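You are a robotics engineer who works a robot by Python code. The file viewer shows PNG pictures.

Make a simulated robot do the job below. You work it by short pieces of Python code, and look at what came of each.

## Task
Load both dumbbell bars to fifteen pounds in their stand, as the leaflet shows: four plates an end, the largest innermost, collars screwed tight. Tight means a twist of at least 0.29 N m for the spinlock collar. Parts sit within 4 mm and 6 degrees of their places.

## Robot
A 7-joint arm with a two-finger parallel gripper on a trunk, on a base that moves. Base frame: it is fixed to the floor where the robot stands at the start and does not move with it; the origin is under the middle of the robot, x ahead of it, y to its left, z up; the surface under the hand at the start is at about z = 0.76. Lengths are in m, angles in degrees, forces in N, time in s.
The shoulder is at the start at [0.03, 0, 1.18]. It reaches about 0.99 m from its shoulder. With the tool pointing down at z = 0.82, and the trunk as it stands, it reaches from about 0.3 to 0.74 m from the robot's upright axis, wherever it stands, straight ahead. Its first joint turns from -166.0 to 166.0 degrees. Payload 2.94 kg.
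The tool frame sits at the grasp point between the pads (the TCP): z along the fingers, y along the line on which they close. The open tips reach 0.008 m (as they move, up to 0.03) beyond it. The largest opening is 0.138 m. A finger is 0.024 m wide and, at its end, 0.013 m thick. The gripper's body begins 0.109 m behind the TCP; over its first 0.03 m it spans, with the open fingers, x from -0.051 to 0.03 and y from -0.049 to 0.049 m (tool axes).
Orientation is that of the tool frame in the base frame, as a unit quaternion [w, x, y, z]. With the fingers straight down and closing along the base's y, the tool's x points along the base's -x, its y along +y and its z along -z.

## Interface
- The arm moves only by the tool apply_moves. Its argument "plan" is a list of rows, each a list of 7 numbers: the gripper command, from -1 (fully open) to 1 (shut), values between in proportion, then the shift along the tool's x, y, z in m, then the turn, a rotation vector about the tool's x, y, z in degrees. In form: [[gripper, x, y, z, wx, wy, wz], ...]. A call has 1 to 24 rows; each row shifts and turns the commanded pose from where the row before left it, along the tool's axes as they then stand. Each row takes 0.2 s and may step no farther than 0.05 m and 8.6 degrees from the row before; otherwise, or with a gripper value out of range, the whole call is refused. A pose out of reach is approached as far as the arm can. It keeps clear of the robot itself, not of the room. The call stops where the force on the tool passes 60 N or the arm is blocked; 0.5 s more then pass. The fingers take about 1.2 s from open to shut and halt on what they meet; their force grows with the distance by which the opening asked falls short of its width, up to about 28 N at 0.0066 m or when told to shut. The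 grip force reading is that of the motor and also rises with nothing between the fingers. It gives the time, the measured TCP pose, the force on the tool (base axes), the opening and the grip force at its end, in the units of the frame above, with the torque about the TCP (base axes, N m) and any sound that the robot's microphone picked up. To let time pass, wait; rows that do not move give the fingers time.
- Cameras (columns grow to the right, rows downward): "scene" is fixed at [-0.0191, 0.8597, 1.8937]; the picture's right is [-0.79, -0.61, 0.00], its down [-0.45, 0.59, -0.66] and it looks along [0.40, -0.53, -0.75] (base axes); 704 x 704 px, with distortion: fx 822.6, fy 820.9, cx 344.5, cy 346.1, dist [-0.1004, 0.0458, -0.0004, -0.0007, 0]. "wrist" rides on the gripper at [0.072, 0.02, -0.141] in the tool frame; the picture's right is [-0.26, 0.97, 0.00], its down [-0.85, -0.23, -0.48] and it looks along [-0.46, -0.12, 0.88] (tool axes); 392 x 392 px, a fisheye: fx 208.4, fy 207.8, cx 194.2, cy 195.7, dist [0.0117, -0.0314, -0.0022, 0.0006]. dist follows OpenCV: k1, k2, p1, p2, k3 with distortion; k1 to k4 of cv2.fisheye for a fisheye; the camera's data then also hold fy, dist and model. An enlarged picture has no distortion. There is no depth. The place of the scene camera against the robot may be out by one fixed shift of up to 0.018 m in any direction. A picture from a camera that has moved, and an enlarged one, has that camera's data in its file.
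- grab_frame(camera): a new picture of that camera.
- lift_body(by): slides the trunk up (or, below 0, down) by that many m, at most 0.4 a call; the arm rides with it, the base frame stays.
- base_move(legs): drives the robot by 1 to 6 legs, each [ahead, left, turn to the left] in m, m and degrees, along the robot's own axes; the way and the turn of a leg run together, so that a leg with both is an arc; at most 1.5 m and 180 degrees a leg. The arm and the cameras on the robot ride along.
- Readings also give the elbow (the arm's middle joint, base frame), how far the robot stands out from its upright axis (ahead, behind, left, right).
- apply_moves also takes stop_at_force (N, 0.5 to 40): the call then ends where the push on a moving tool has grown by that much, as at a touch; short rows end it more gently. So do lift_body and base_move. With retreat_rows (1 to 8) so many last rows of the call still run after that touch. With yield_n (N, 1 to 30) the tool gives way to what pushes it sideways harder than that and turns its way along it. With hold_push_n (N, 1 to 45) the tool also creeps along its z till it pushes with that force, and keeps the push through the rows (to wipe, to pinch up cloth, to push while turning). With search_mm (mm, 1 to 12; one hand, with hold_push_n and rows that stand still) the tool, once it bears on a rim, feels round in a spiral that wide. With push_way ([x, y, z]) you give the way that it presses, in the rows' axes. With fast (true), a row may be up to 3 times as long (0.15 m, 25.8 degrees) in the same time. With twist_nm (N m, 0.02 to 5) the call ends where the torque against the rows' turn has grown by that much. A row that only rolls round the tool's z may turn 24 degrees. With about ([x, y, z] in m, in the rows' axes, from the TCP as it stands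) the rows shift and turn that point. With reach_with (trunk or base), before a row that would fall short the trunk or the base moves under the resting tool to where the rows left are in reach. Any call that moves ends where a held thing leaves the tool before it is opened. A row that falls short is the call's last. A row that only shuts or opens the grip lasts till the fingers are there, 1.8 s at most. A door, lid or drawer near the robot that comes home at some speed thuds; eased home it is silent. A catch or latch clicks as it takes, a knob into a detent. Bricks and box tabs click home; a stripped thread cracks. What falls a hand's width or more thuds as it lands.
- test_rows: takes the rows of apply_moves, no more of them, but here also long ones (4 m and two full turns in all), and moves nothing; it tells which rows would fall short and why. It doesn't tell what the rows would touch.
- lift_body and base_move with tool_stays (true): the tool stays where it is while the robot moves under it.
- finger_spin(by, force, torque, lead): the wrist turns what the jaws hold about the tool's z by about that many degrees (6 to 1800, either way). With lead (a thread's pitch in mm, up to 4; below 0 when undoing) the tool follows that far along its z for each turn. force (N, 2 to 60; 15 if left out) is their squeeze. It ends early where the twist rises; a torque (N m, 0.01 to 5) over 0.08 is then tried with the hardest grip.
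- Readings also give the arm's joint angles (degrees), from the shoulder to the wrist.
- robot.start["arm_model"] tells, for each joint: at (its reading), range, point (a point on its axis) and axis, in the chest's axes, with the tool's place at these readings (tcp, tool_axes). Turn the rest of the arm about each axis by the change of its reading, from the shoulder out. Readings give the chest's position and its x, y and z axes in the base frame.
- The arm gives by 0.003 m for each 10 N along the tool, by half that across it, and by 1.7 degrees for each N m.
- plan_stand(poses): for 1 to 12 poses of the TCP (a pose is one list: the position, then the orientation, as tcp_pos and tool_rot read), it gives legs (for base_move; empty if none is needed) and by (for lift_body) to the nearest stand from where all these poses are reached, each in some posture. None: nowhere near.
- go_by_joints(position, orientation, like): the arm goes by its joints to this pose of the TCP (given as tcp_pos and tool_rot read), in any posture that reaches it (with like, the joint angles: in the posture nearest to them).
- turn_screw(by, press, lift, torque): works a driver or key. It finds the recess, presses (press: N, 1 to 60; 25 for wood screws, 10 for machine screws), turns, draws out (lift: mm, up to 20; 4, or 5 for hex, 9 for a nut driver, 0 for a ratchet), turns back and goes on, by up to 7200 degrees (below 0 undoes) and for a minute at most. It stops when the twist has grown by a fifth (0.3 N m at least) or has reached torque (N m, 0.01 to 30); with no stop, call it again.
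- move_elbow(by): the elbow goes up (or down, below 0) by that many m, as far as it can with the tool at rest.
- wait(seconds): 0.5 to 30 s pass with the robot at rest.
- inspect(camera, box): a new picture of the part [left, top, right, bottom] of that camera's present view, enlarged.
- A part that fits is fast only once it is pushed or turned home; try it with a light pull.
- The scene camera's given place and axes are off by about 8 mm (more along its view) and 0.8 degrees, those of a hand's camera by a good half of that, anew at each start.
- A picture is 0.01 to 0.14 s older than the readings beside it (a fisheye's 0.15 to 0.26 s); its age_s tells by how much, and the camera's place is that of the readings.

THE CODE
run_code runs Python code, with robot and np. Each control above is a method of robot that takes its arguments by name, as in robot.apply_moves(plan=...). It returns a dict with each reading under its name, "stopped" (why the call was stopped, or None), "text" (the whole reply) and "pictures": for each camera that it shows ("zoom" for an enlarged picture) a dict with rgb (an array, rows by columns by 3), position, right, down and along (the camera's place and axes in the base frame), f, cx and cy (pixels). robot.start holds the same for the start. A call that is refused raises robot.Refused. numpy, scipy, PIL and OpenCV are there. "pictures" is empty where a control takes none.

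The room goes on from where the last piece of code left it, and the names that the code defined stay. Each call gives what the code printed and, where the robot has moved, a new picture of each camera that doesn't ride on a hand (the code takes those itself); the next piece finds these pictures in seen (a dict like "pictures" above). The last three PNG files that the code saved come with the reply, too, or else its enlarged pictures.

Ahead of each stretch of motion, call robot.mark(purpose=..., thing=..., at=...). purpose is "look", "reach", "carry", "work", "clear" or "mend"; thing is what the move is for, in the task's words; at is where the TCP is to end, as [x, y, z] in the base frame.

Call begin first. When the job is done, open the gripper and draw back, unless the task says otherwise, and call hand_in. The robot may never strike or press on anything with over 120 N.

Request:
begin()

```text
The code runs in /workdir/runs/start0.
clock: 0.0
tcp_pos: [0.3559, -0.1828, 1.0783]
tool_rot: [0.0, 0.0, 1.0, 0.0]
contact_force: [0.1, 0.2, 0.2]
ft_torque: [0.03, 0.0, -0.01]
grip_width: 0.138
finger_force: 0.1
joint angles: [28.0, 6.3, -1.4, 120.8, 0.2, 52.9, -29.5]
elbow: [0.096, -0.0354, 1.5311]
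trunk travel left (down, up): [-0.4, 0.054]
robot x, y, heading: [0.0005, -0.0012, 0.1]
stands out: [0.407, 0.283, 0.283, 0.283]
chest position: [0.0007, -0.0001, 1.1798]
chest axes: [[1.0, 0.0, 0.0], [0.0, 1.0, 0.0], [0.0, 0.0, 1.0]]
at 0 s; pictures: scene
```

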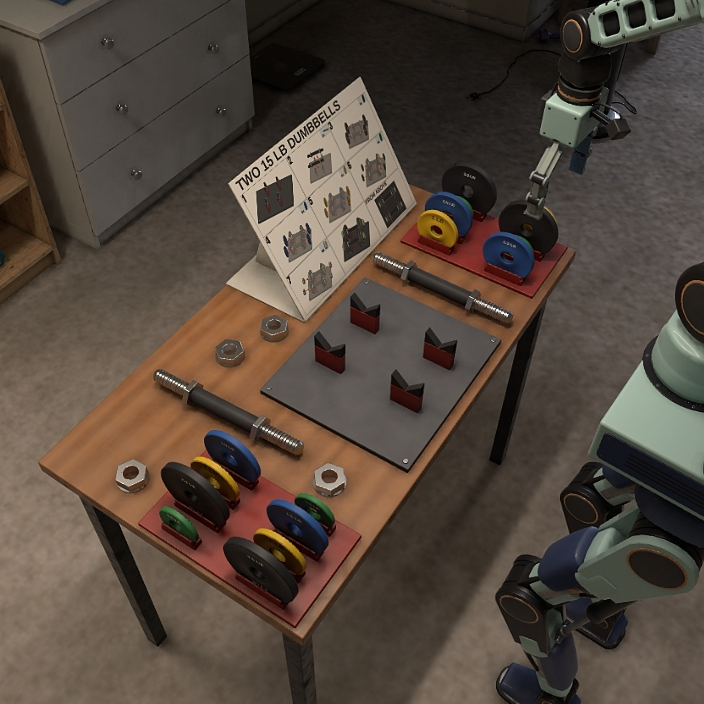

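```python
import numpy as np, cv2, json
from PIL import Image
print(robot.start.keys())
print(robot.start['text'] if 'text' in robot.start else '')
print(robot.start['arm_model'])
sc=robot.start['pictures']['scene']
print({k:v for k,v in sc.items() if k!='rgb'})
def save(p,name):
    Image.fromarray(np.asarray(p['rgb']).astype(np.uint8)).save(name)
r=robot.inspect(camera='scene',box=[215,70,425,330])
z=r['pictures']['zoom']; print(z['rgb'].shape,{k:v for k,v in z.items() if k!='rgb'})
save(z,'leaf.png')
```

```text
dict_keys(['stopped', 'text', 'clock', 'tcp_pos', 'tool_rot', 'contact_force', 'ft_torque', 'grip_width', 'finger_force', 'joint angles', 'elbow', 'trunk travel left (down, up)', 'robot x, y, heading', 'stands out', 'chest position', 'chest axes', 'pictures', 'arm_model'])
clock: 0.0
tcp_pos: [0.3559, -0.1828, 1.0783]
tool_rot: [0.0, 0.0, 1.0, 0.0]
contact_force: [0.1, 0.2, 0.2]
ft_torque: [0.03, 0.0, -0.01]
grip_width: 0.138
finger_force: 0.1
joint angles: [28.0, 6.3, -1.4, 120.8, 0.2, 52.9, -29.5]
elbow: [0.096, -0.0354, 1.5311]
trunk travel left (down, up): [-0.4, 0.054]
robot x, y, heading: [0.0005, -0.0012, 0.1]
stands out: [0.407, 0.283, 0.283, 0.283]
chest position: [0.0007, -0.0001, 1.1798]
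chest axes: [[1.0, 0.0, 0.0], [0.0, 1.0, 0.0], [0.0, 0.0, 1.0]]
{'at': [28.02, 6.3, -1.4, 120.79, 0.18, 52.91, -29.52], 'range': [[-164.0, 164.0], [-84.0, 118.0], [-147.0, 147.0], [2.0, 147.0], [-164.0, 164.0], [-115.0, 115.0], [-172.0, 172.0]], 'point': [[0.03, 0.0, -0.14], [0.03, 0.0, 0.0], [0.0405, -0.0056, 0.1073], [0.0945, -0.0353, 0.3541], [0.1902, -0.0893, 0.3138], [0.3554, -0.1829, 0.1703], [0.3554, -0.1829, 0.1003]], 'axis': [[0.0, 0.0, -1.0], [0.4697, 0.8828, 0.0], [0.0968, -0.0515, 0.994], [0.491, 0.8712, -0.0027], [0.6941, -0.3931, -0.603], [0.4926, 0.8703, -0.0002], [-0.0001, -0.0002, -1.0]], 'slides': [False, False, False, False, False, False, False], 'tcp': [0.3554, -0.183, -0.1017], 'tool_axes': [[-1.0, -0.0001, 0.0001], [-0.0001, 1.0, -0.0002], [-0.0001, -0.0002, -1.0]]}
{'position': array([-0.0191,  0.8597,  1.8937]), 'right': array([-0.7942, -0.6077,  0.    ]), 'down': array([-0.4547,  0.5942, -0.6635]), 'along': array([ 0.4032, -0.5269, -0.7482]), 'f': 822.6, 'cx': 344.5, 'cy': 346.1, 'fy': 820.9, 'dist': array([-0.1004,  0.0458, -0.0004, -0.0007,  0.    ]), 'model': 'radial', 'age_s': 0.095}
(704, 704, 3) {'position': array([-0.0191,  0.8597,  1.8937]), 'right': array([-0.7942, -0.6077,  0.    ]), 'down': array([-0.4547,  0.5942, -0.6635]), 'along': array([ 0.4032, -0.5269, -0.7482]), 'f': 2193.0, 'cx': 417.9, 'cy': 746.9, 'age_s': 0.095}
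at 0 s; pictures: leaf.png
```

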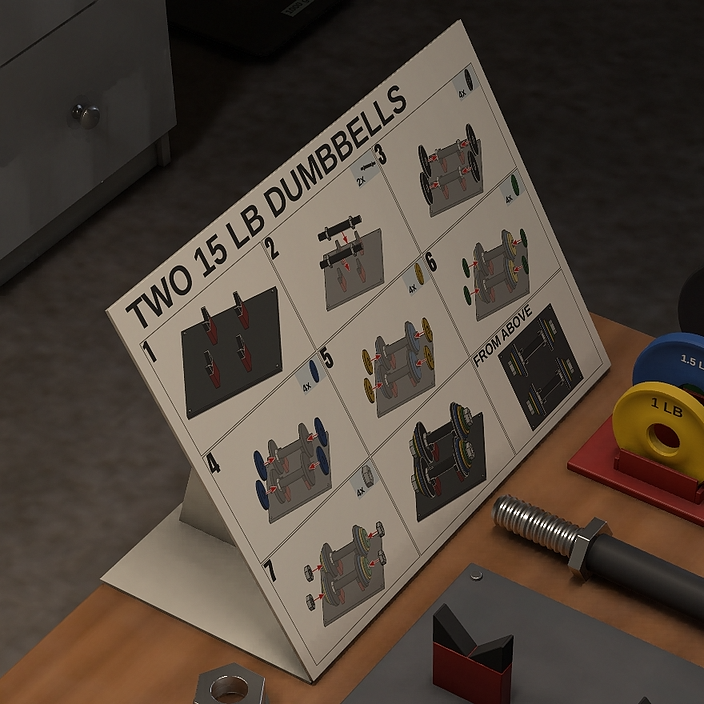

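```python
Z={}
def zoom(name,box,cam='scene'):
    r=robot.inspect(camera=cam,box=box)
    z=r['pictures']['zoom']; Z[name]=z; save(z,name+'.png'); return z
zoom('rackR',[390,140,590,340]);zoom('rackL',[130,410,370,650]);zoom('stand',[250,240,520,510])
```

```text
at 0 s; pictures: rackR.png, rackL.png, stand.png
```

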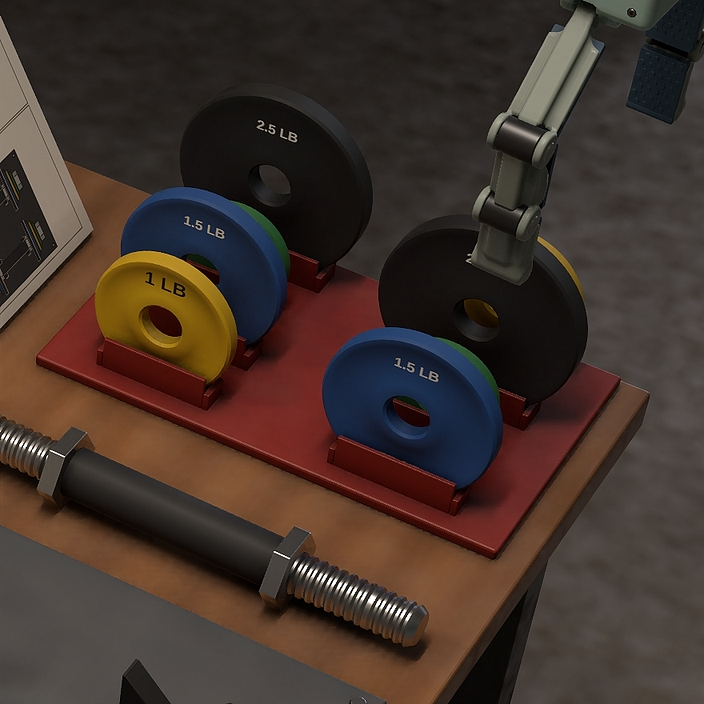

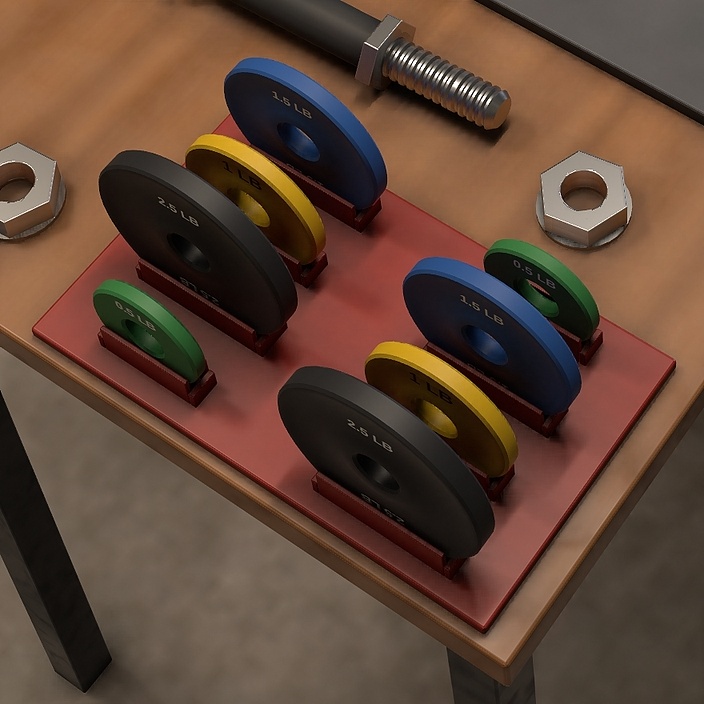

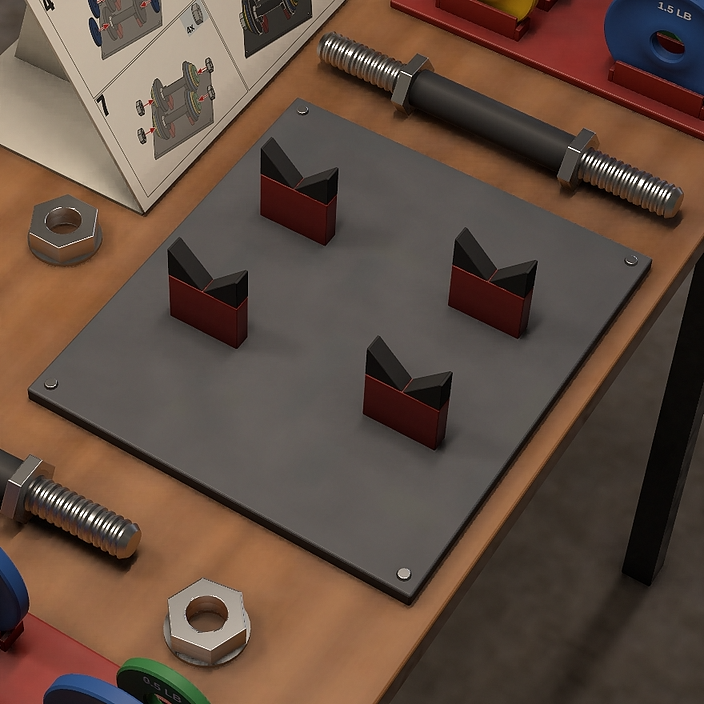

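```python
zoom('l1',[250,115,370,235]);zoom('l2',[295,175,415,295])
r=robot.grab_frame(camera='wrist'); w0=r['pictures']['wrist']; print({k:v for k,v in w0.items() if k!='rgb'})
Image.fromarray(w0['rgb']).resize((784,784),Image.LANCZOS).save('w0.png')
```

```text
{'position': array([ 0.2826, -0.1628,  1.2195]), 'right': array([ 2.612e-01,  9.653e-01, -7.000e-04]), 'down': array([ 0.8486, -0.2294,  0.4767]), 'along': array([ 0.46  , -0.1252, -0.8791]), 'f': 208.4, 'cx': 194.2, 'cy': 195.7, 'fy': 207.8, 'dist': array([ 0.0117, -0.0314, -0.0022,  0.0006]), 'model': 'fisheye', 'age_s': 0.201}
at 0 s; pictures: l1.png, l2.png, w0.png
```

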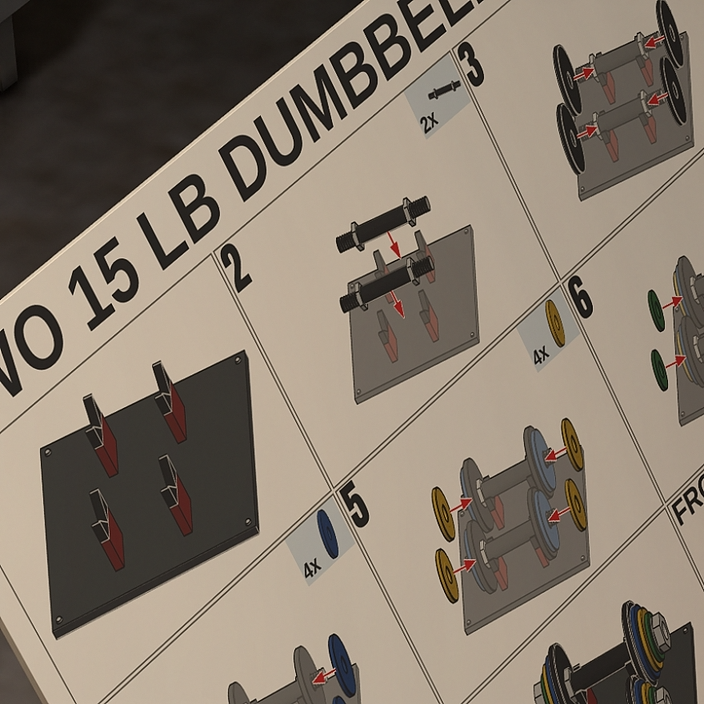

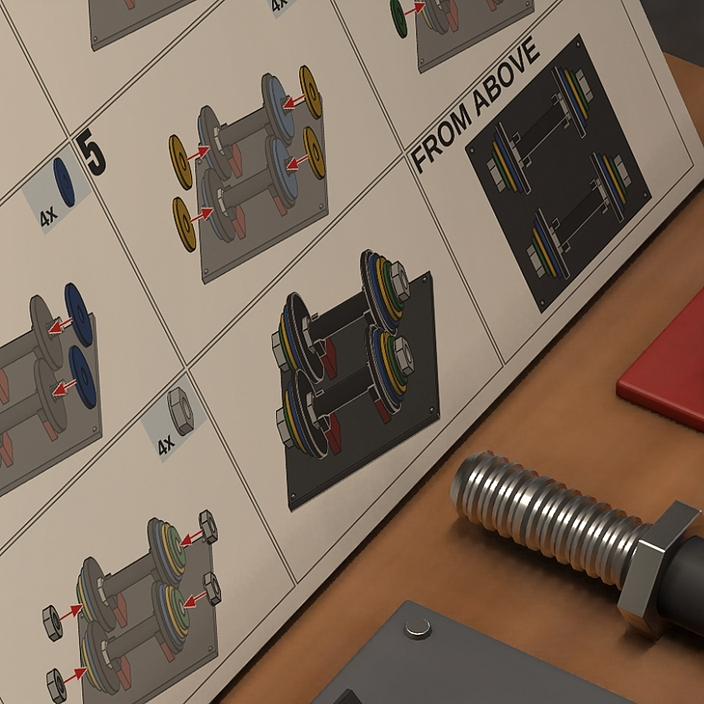

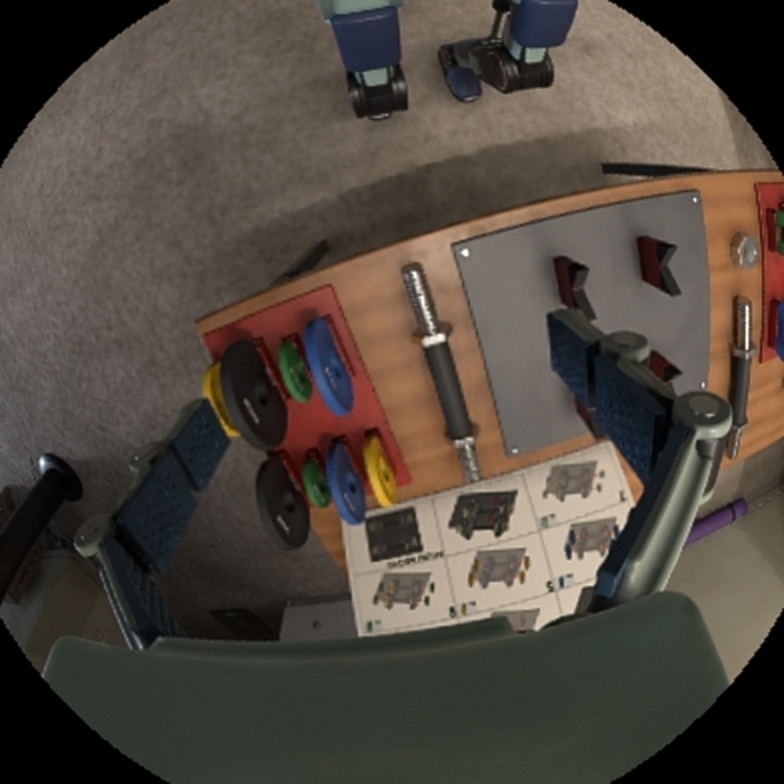

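```python
def ray(p,u,v):
    if p.get('model')=='fisheye':
        K=np.array([[p['f'],0,p['cx']],[0,p['fy'],p['cy']],[0,0,1]])
        n=cv2.fisheye.undistortPoints(np.array([[[u,v]]],float),K,np.array(p['dist'],float))[0,0]
    elif p.get('model')=='radial':
        K=np.array([[p['f'],0,p['cx']],[0,p['fy'],p['cy']],[0,0,1]])
        n=cv2.undistortPoints(np.array([[[u,v]]],float),K,np.array(p['dist'],float))[0,0]
    else:
        n=np.array([(u-p['cx'])/p['f'],(v-p['cy'])/p.get('fy',p['f'])])
    d=n[0]*np.array(p['right'])+n[1]*np.array(p['down'])+np.array(p['along'])
    return np.array(p['position']),d/np.linalg.norm(d)
def proj(p,X):
    X=np.atleast_2d(X)-np.array(p['position'])
    c=np.stack([X@np.array(p['right']),X@np.array(p['down']),X@np.array(p['along'])],1)
    K=np.array([[p['f'],0,p['cx']],[0,p.get('fy',p['f']),p['cy']],[0,0,1]])
    if p.get('model')=='fisheye':
        return cv2.fisheye.projectPoints(c[None].astype(float),np.zeros(3),np.zeros(3),K,np.array(p['dist'],float))[0][0]
    if p.get('model')=='radial':
        return cv2.projectPoints(c.astype(float),np.zeros(3),np.zeros(3),K,np.array(p['dist'],float))[0][:,0]
    return np.stack([K[0,0]*c[:,0]/c[:,2]+K[0,2],K[1,1]*c[:,1]/c[:,2]+K[1,2]],1)
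def onplane(p,u,v,val,ax=2):
    o,d=ray(p,u,v); return o+d*(val-o[ax])/d[ax]
def tri(obs):
    A=np.zeros((3,3));b=np.zeros(3);R=[]
    for p,u,v in obs:
        o,d=ray(p,u,v);M=np.eye(3)-np.outer(d,d);A+=M;b+=M@o;R.append((o,M))
    X=np.linalg.solve(A,b)
    return X,[float(np.linalg.norm(M@(X-o))) for o,M in R]
np.set_printoptions(precision=4,suppress=True,linewidth=150)
a=zoom('w0_stand',[215,70,385,240],'wrist');print({k:v for k,v in a.items() if k!='rgb'})
zoom('w0_rack',[90,130,240,280],'wrist')
zoom('w0_bar',[160,115,290,245],'wrist')
for nm,uv in dict(sFL=(29,392),sFR=(298,98),sNR=(651,260),sNL=(410,596)).items():
    print(nm,onplane(Z['stand'],*uv,0.766))
```

```text
{'position': array([ 0.2826, -0.1628,  1.2195]), 'right': array([ 0.2612,  0.9653, -0.0007]), 'down': array([ 0.8486, -0.2294,  0.4767]), 'along': array([ 0.46  , -0.1252, -0.8791]), 'f': 159.0, 'cx': 50.8, 'cy': 340.8, 'age_s': 0.201}
sFL [0.6415 0.2381 0.766 ]
sFR [ 0.6678 -0.1037  0.766 ]
sNR [ 0.368  -0.1226  0.766 ]
sNL [0.3443 0.2157 0.766 ]
at 0 s; pictures: w0_stand.png, w0_rack.png, w0_bar.png
```

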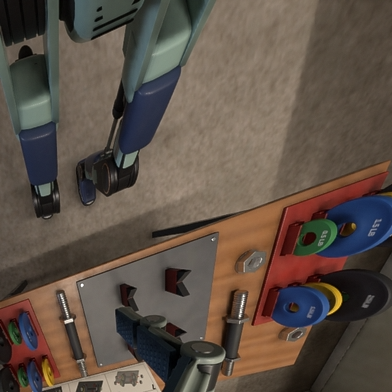

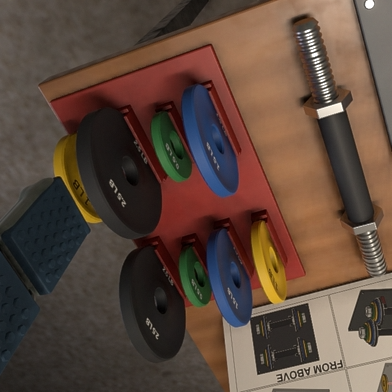

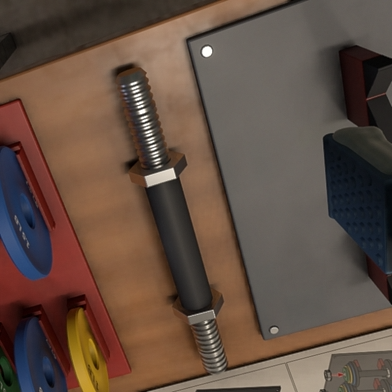

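```python
from scipy.spatial.transform import Rotation as Rot
def camR(p): return np.stack([p['right'],p['down'],p['along']],1).astype(float)
def vcam(pos,target,f,size,up=None,Rm=None):
    al=np.array(target,float)-pos; al/=np.linalg.norm(al)
    dn=-np.array(up,float); dn=dn-al*(dn@al); dn/=np.linalg.norm(dn)
    rt=np.cross(dn,al)
    return dict(position=np.array(pos,float),right=rt,down=dn,along=al,f=f,cx=(size[0]-1)/2,cy=(size[1]-1)/2,size=size)
def tiles(cam,box,step):
    T=[]
    N=704 if cam=='scene' else 392
    xs=np.arange(box[0],box[2],step-8); ys=np.arange(box[1],box[3],step-8)
    for y in ys:
        for x in xs:
            x0=int(min(x,N-step));y0=int(min(y,N-step))
            try:
                T.append(robot.inspect(camera=cam,box=[x0,y0,x0+step,y0+step])['pictures']['zoom'])
            except Exception as e: print('tile',x0,y0,e)
    return T
def render(T,v):
    W,H=v['size']
    uu,vv=np.meshgrid(np.arange(W),np.arange(H))
    D=np.stack([(uu-v['cx'])/v['f'],(vv-v['cy'])/v['f'],np.ones_like(uu,float)],-1)@camR(v).T
    out=np.zeros((H,W,3),np.uint8);best=np.zeros((H,W))
    for t in T:
        c=D@camR(t); zz=np.maximum(c[...,2],1e-6)
        x=(t['f']*c[...,0]/zz+t['cx']).astype(np.float32); y=(t.get('fy',t['f'])*c[...,1]/zz+t['cy']).astype(np.float32)
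        h,w=t['rgb'].shape[:2]
        m=np.minimum(np.minimum(x,w-1-x),np.minimum(y,h-1-y))
        ok=(m>=0)&(c[...,2]>0.05)
        sc_=np.where(ok,t['f']*(1+np.minimum(m,40)/40),0)
        sel=sc_>best
        if sel.any():
            im=cv2.remap(np.asarray(t['rgb']),x,y,cv2.INTER_CUBIC)
            out[sel]=im[sel];best[sel]=sc_[sel]
    q=dict(v);q['rgb']=out;return q
import time
t=time.time()
TS0=tiles('scene',[90,140,590,640],118)
print(len(TS0),time.time()-t,[round(x['f']) for x in TS0[:5]])
TW0=tiles('wrist',[95,80,392,280],60)
print(len(TW0),time.time()-t,[round(x['f']) for x in TW0])
v=vcam(TW0[0]['position'],[0.5,-0.12,0.77],1000,(1400,900),up=[1,0,0])
W0=render(TW0,v); save(W0,'W0.png')
```

```text
25 25.277754545211792 [4778, 4829, 4840, 4809, 4716]
24 38.641661405563354 [958, 1088, 1052, 899, 555, 216, 1142, 1289, 1266, 1052, 719, 505, 1170, 1314, 1289, 1085, 756, 540, 1043, 1164, 1130, 952, 611, 403]
at 0 s; pictures: W0.png
```

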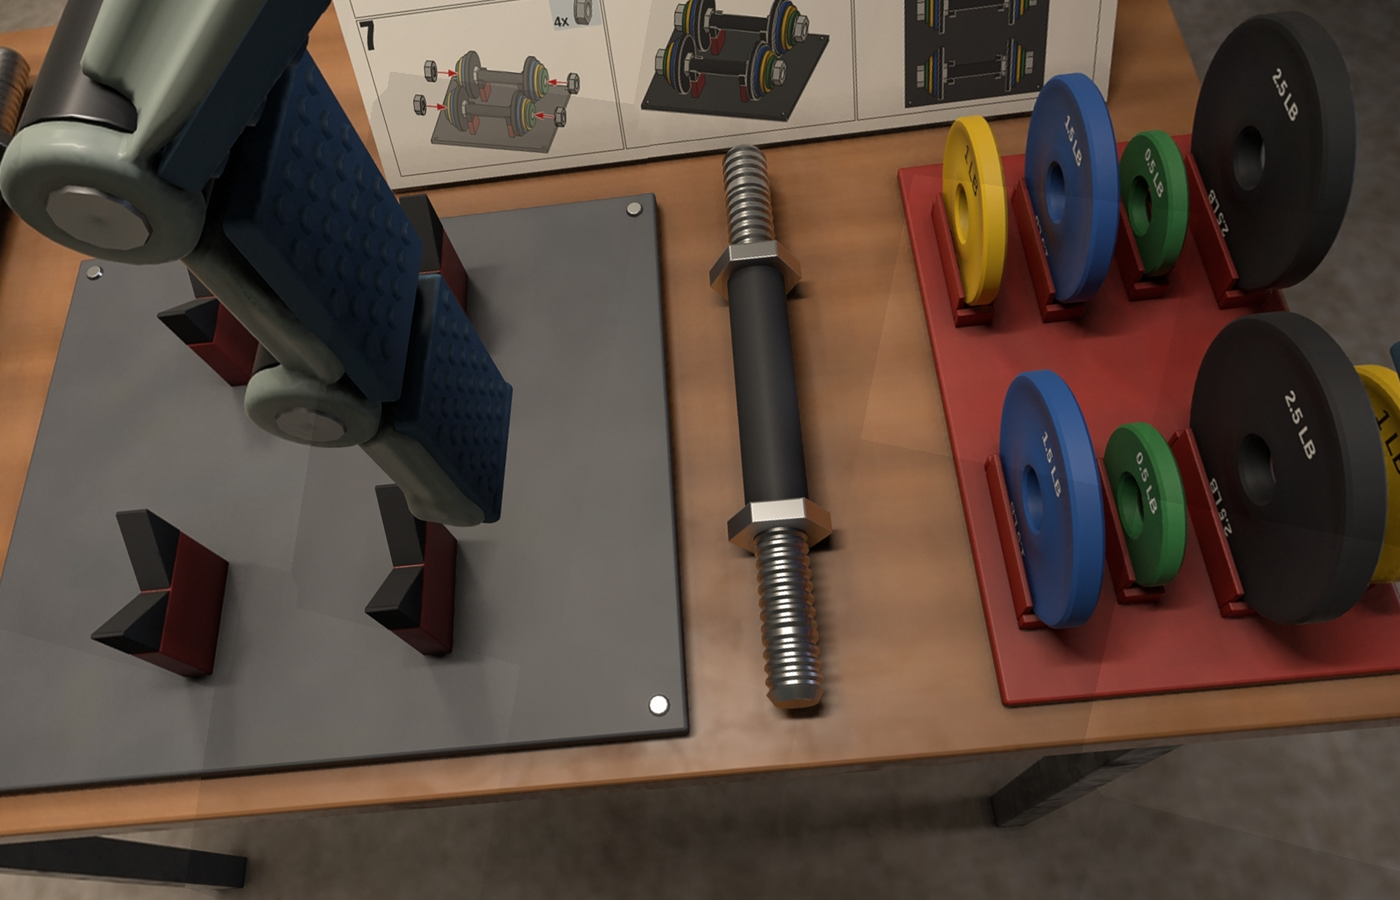

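```python
sp=TS0[0]['position']
S1=render(TS0,vcam(sp,[0.52,0.02,0.78],3800,(1400,1200),up=[0,0,1])); save(S1,'S1.png')
S2=render(TS0,vcam(sp,[0.53,-0.28,0.8],5000,(1300,1100),up=[0,0,1])); save(S2,'S2.png')
S3=render(TS0,vcam(sp,[0.52,0.40,0.8],3600,(1400,1200),up=[0,0,1])); save(S3,'S3.png')
```

```text
at 0 s; pictures: S1.png, S2.png, S3.png
```

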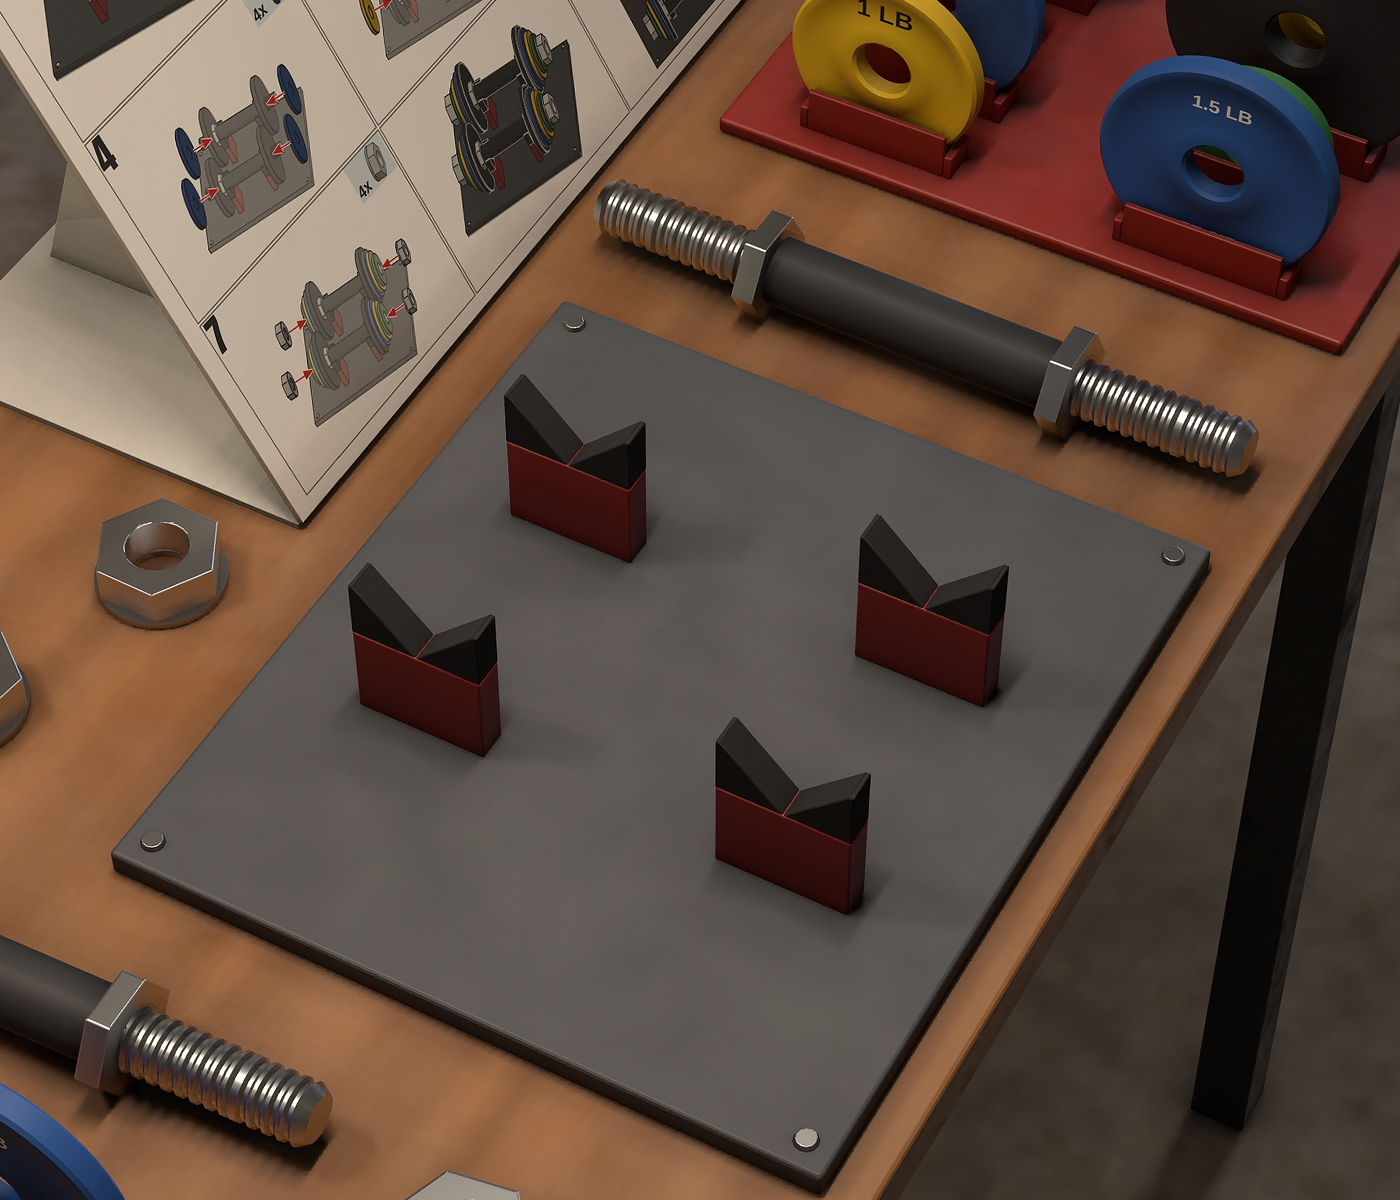

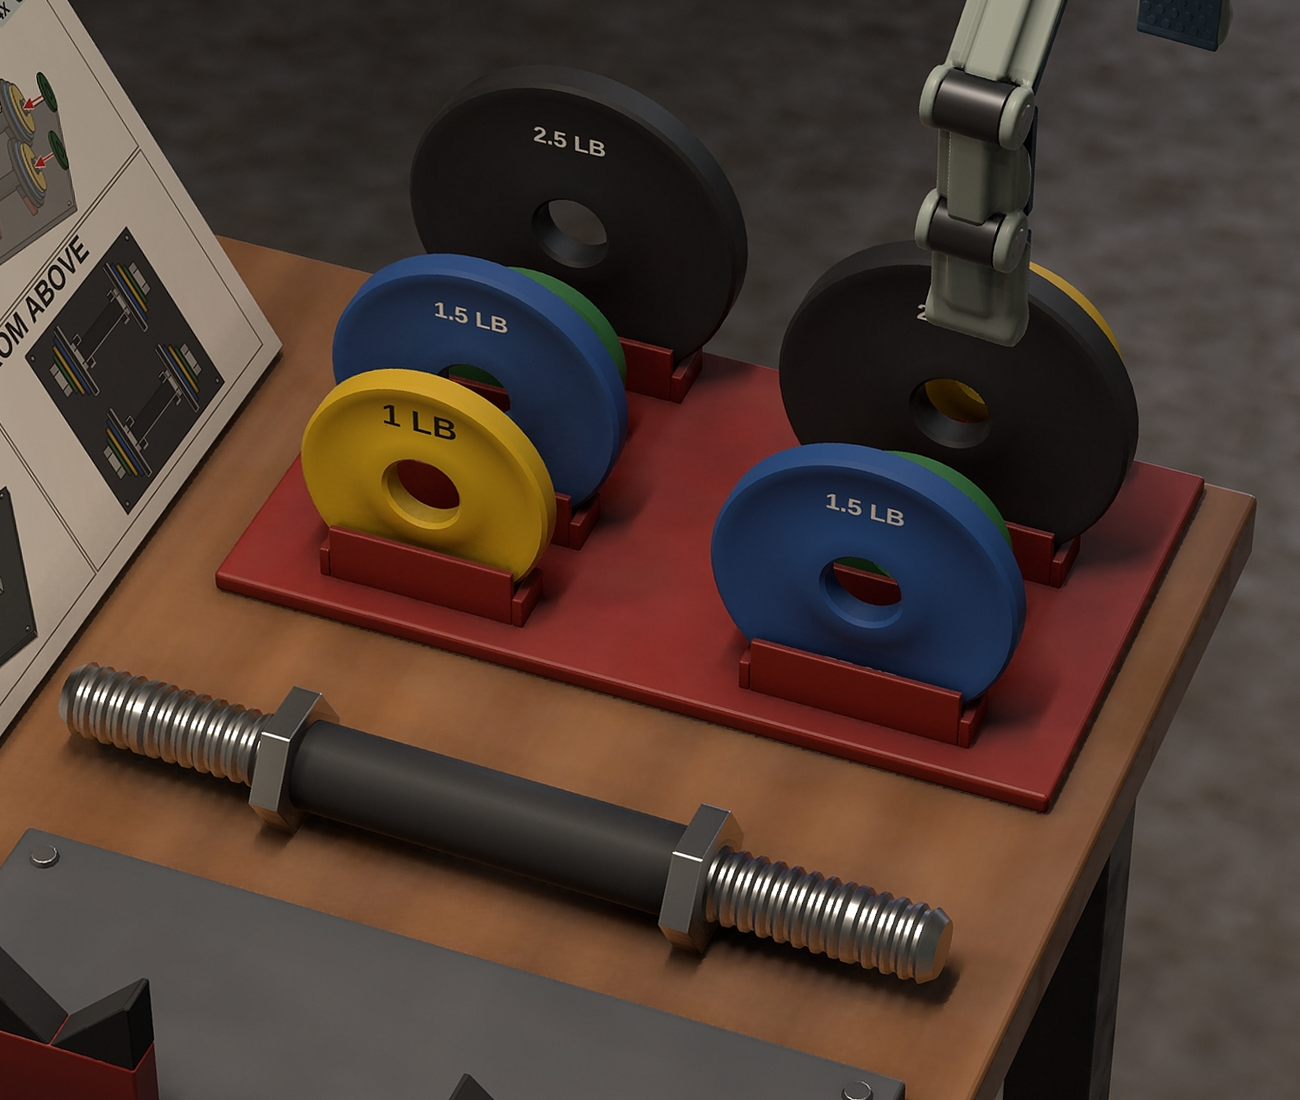

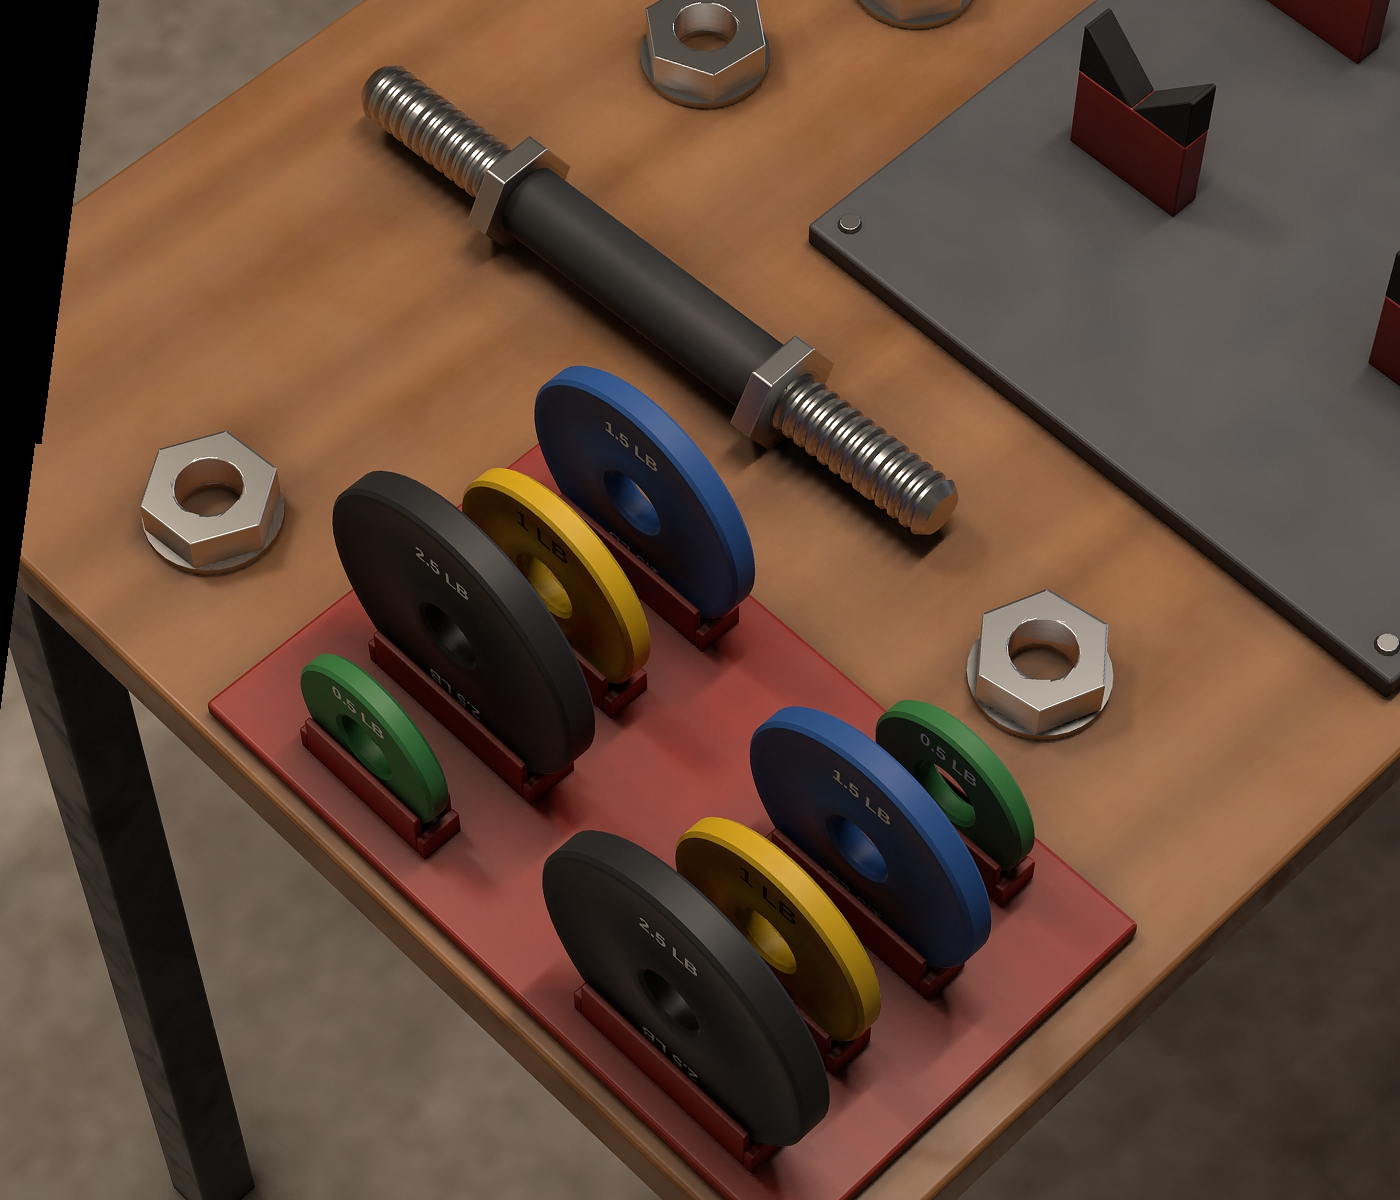

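```python
from scipy.optimize import least_squares
def q2R(q): return Rot.from_quat([q[1],q[2],q[3],q[0]]).as_matrix()
def R2q(R):
    x,y,z,w=Rot.from_matrix(R).as_quat(); return [w,x,y,z]
W0['Rt']=q2R(robot.start['tool_rot']); W0['kind']='w'
for s in (S1,S2,S3): s['kind']='s'
CAL=np.zeros(12)
def corr(p,c=None):
    c=CAL if c is None else c
    q=dict(p)
    if p['kind']=='s':
        dR=Rot.from_rotvec(c[3:6]).as_matrix(); dp=c[0:3]
    else:
        dR=Rot.from_rotvec(p['Rt']@c[9:12]).as_matrix(); dp=p['Rt']@c[6:9]
    q['position']=p['position']+dp
    for k in ('right','down','along'): q[k]=dR@p[k]
    return q
OBS={
'sFR':[(S1,574,322),(W0,634,208)],
'sNR':[(S1,1173,554),(W0,658,705)],
'sFL':[(S1,152,839),(S3,849,222),(W0,94,272)],
'sNL':[(S1,806,1138)],
'vNRp':[(S1,924,609),(W0,389,570)],
'vNRm':[(S1,938,587),(W0,423,565)],
'vNLp':[(S1,785,815),(W0,138,592)],
'vNLm':[(S1,799,790),(W0,170,590)],
'rRN':[(S2,1046,802),(W0,1005,700)],
'rRF':[(S2,217,576),(W0,899,169)],
'lfL':[(S1,303,526),(W0,393,190)],
}
for k,o in OBS.items():
    if len(o)>1: print(k,*tri(o))
v=vcam(TW0[0]['position'],[0.5,0.25,0.77],1300,(1300,1000),up=[0,0,1])
W0b=render(TW0,v); W0b['Rt']=W0['Rt'];W0b['kind']='w';save(W0b,'W0b.png')
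```

```text
sFR [ 0.649  -0.084   0.7786] [0.000942541337219249, 0.0009425413372193847]
sNR [ 0.3733 -0.1024  0.7797] [0.001411253723662704, 0.0014112537236625942]
sFL [0.6268 0.2308 0.779 ] [0.0005965232811375344, 0.0005272238074723585, 0.0011084749516359728]
vNRp [0.4244 0.0101 0.822 ] [0.0011679366873080898, 0.001167936687308197]
vNRm [ 0.4267 -0.004   0.82  ] [0.0009492282605478359, 0.0009492282605479658]
vNLp [0.4171 0.1228 0.822 ] [0.000329944396502818, 0.00032994439650273693]
vNLm [0.4188 0.1093 0.8205] [0.0010208984286128025, 0.0010208984286126798]
rRN [ 0.3735 -0.253   0.7712] [0.0007117552675284226, 0.0007117552675283462]
rRF [ 0.671  -0.2334  0.7708] [0.0005861598153092137, 0.0005861598153092304]
lfL [0.682  0.0642 0.7679] [0.000408643883545716, 0.00040864388354551945]
at 0 s; pictures: W0b.png
```

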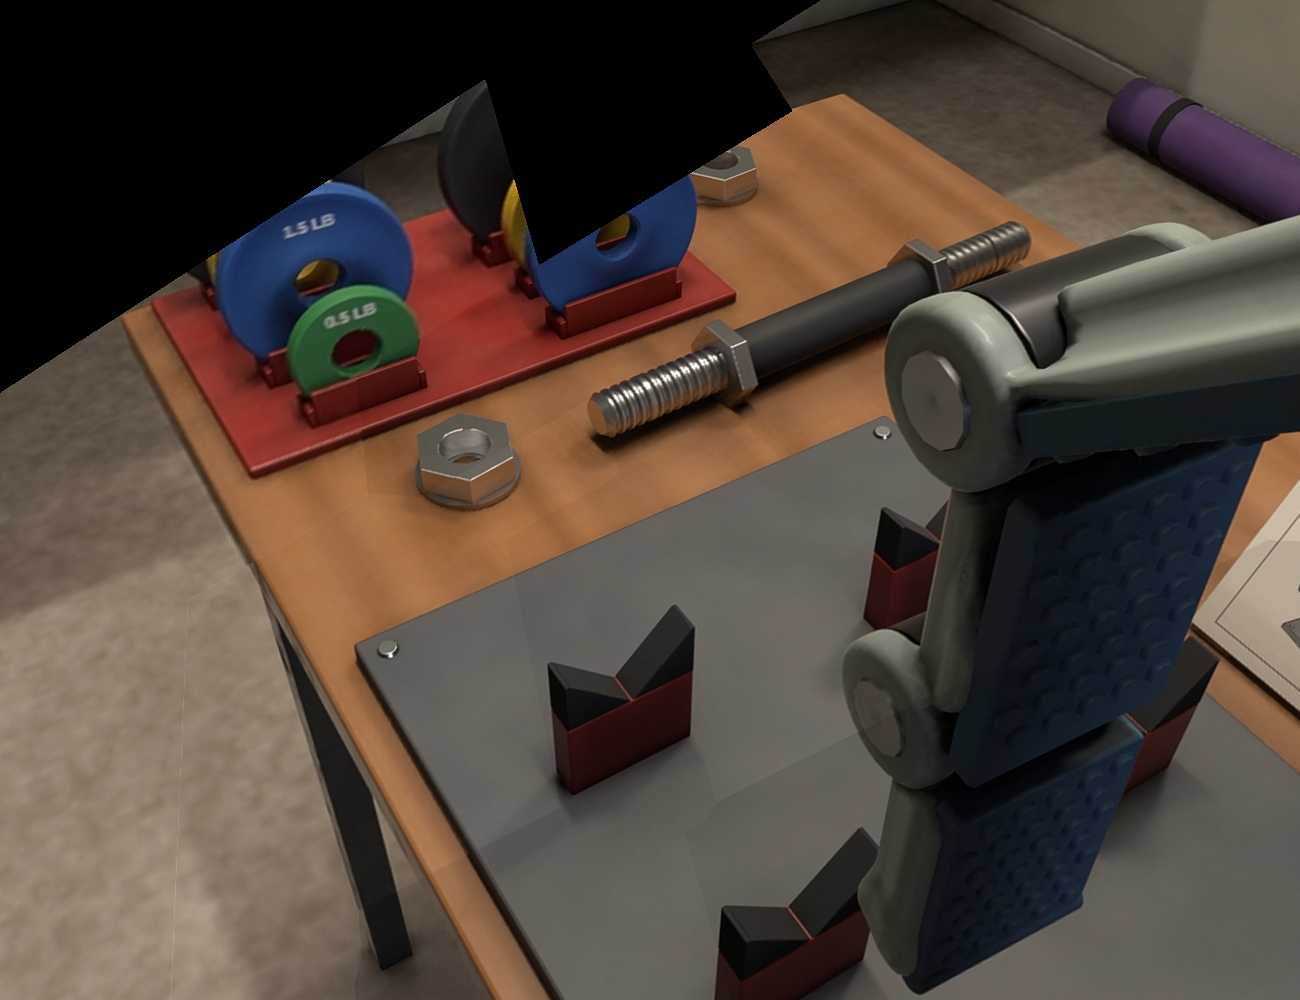

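```python
OBS['sNL'].append((W0b,388,648)); OBS['sFL'].append((W0b,882,431))
OBS['rLN']=[(S3,1136,926),(W0b,254,468)]
OBS['vNLp'].append((W0b,615,678));OBS['vNLm'].append((W0b,634,700))
TSg=tiles('scene',[490,0,700,230],118)
SG=render(TSg,vcam(sp,[0.35,-0.18,1.21],3600,(1000,1100),up=[0,0,1])); SG['kind']='s'; save(SG,'SG.png')
TW0+=tiles('wrist',[20,170,130,320],60)
p0=np.array(robot.start['tcp_pos']);R0=W0['Rt']
FA=render(TW0,vcam(TW0[0]['position'],p0+R0@[0,-0.069,-0.03],900,(800,800),up=[0,0,1]));FA['kind']='w';FA['Rt']=R0
FB=render(TW0,vcam(TW0[0]['position'],p0+R0@[0,0.069,-0.03],900,(800,800),up=[0,0,1]));FB['kind']='w';FB['Rt']=R0
def draw(p,curves,name=None,col=(255,255,0),pts=False,cal=True):
    im=np.ascontiguousarray(p['rgb']).copy(); q=corr(p) if cal else p
    for c in curves:
        uv=proj(q,np.array(c))
        if pts:
            for a in uv: cv2.circle(im,(int(round(a[0]*16)),int(round(a[1]*16))),32,col,1,cv2.LINE_AA,4)
        else: cv2.polylines(im,[np.round(uv*16).astype(np.int32)],False,col,1,cv2.LINE_AA,4)
    if name: Image.fromarray(im).save(name)
    return im
ims=[]
for F,s in((FA,-1),(FB,1)):
    c=np.array([[.012,s*.069,-.03],[.012,s*.069,.008],[-.012,s*.069,.008],[-.012,s*.069,-.03]])@R0.T+p0
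    ims.append(draw(F,[c]))
Image.fromarray(np.hstack(ims)).save('F.png')
```

```text
at 0 s; pictures: SG.png, F.png
```

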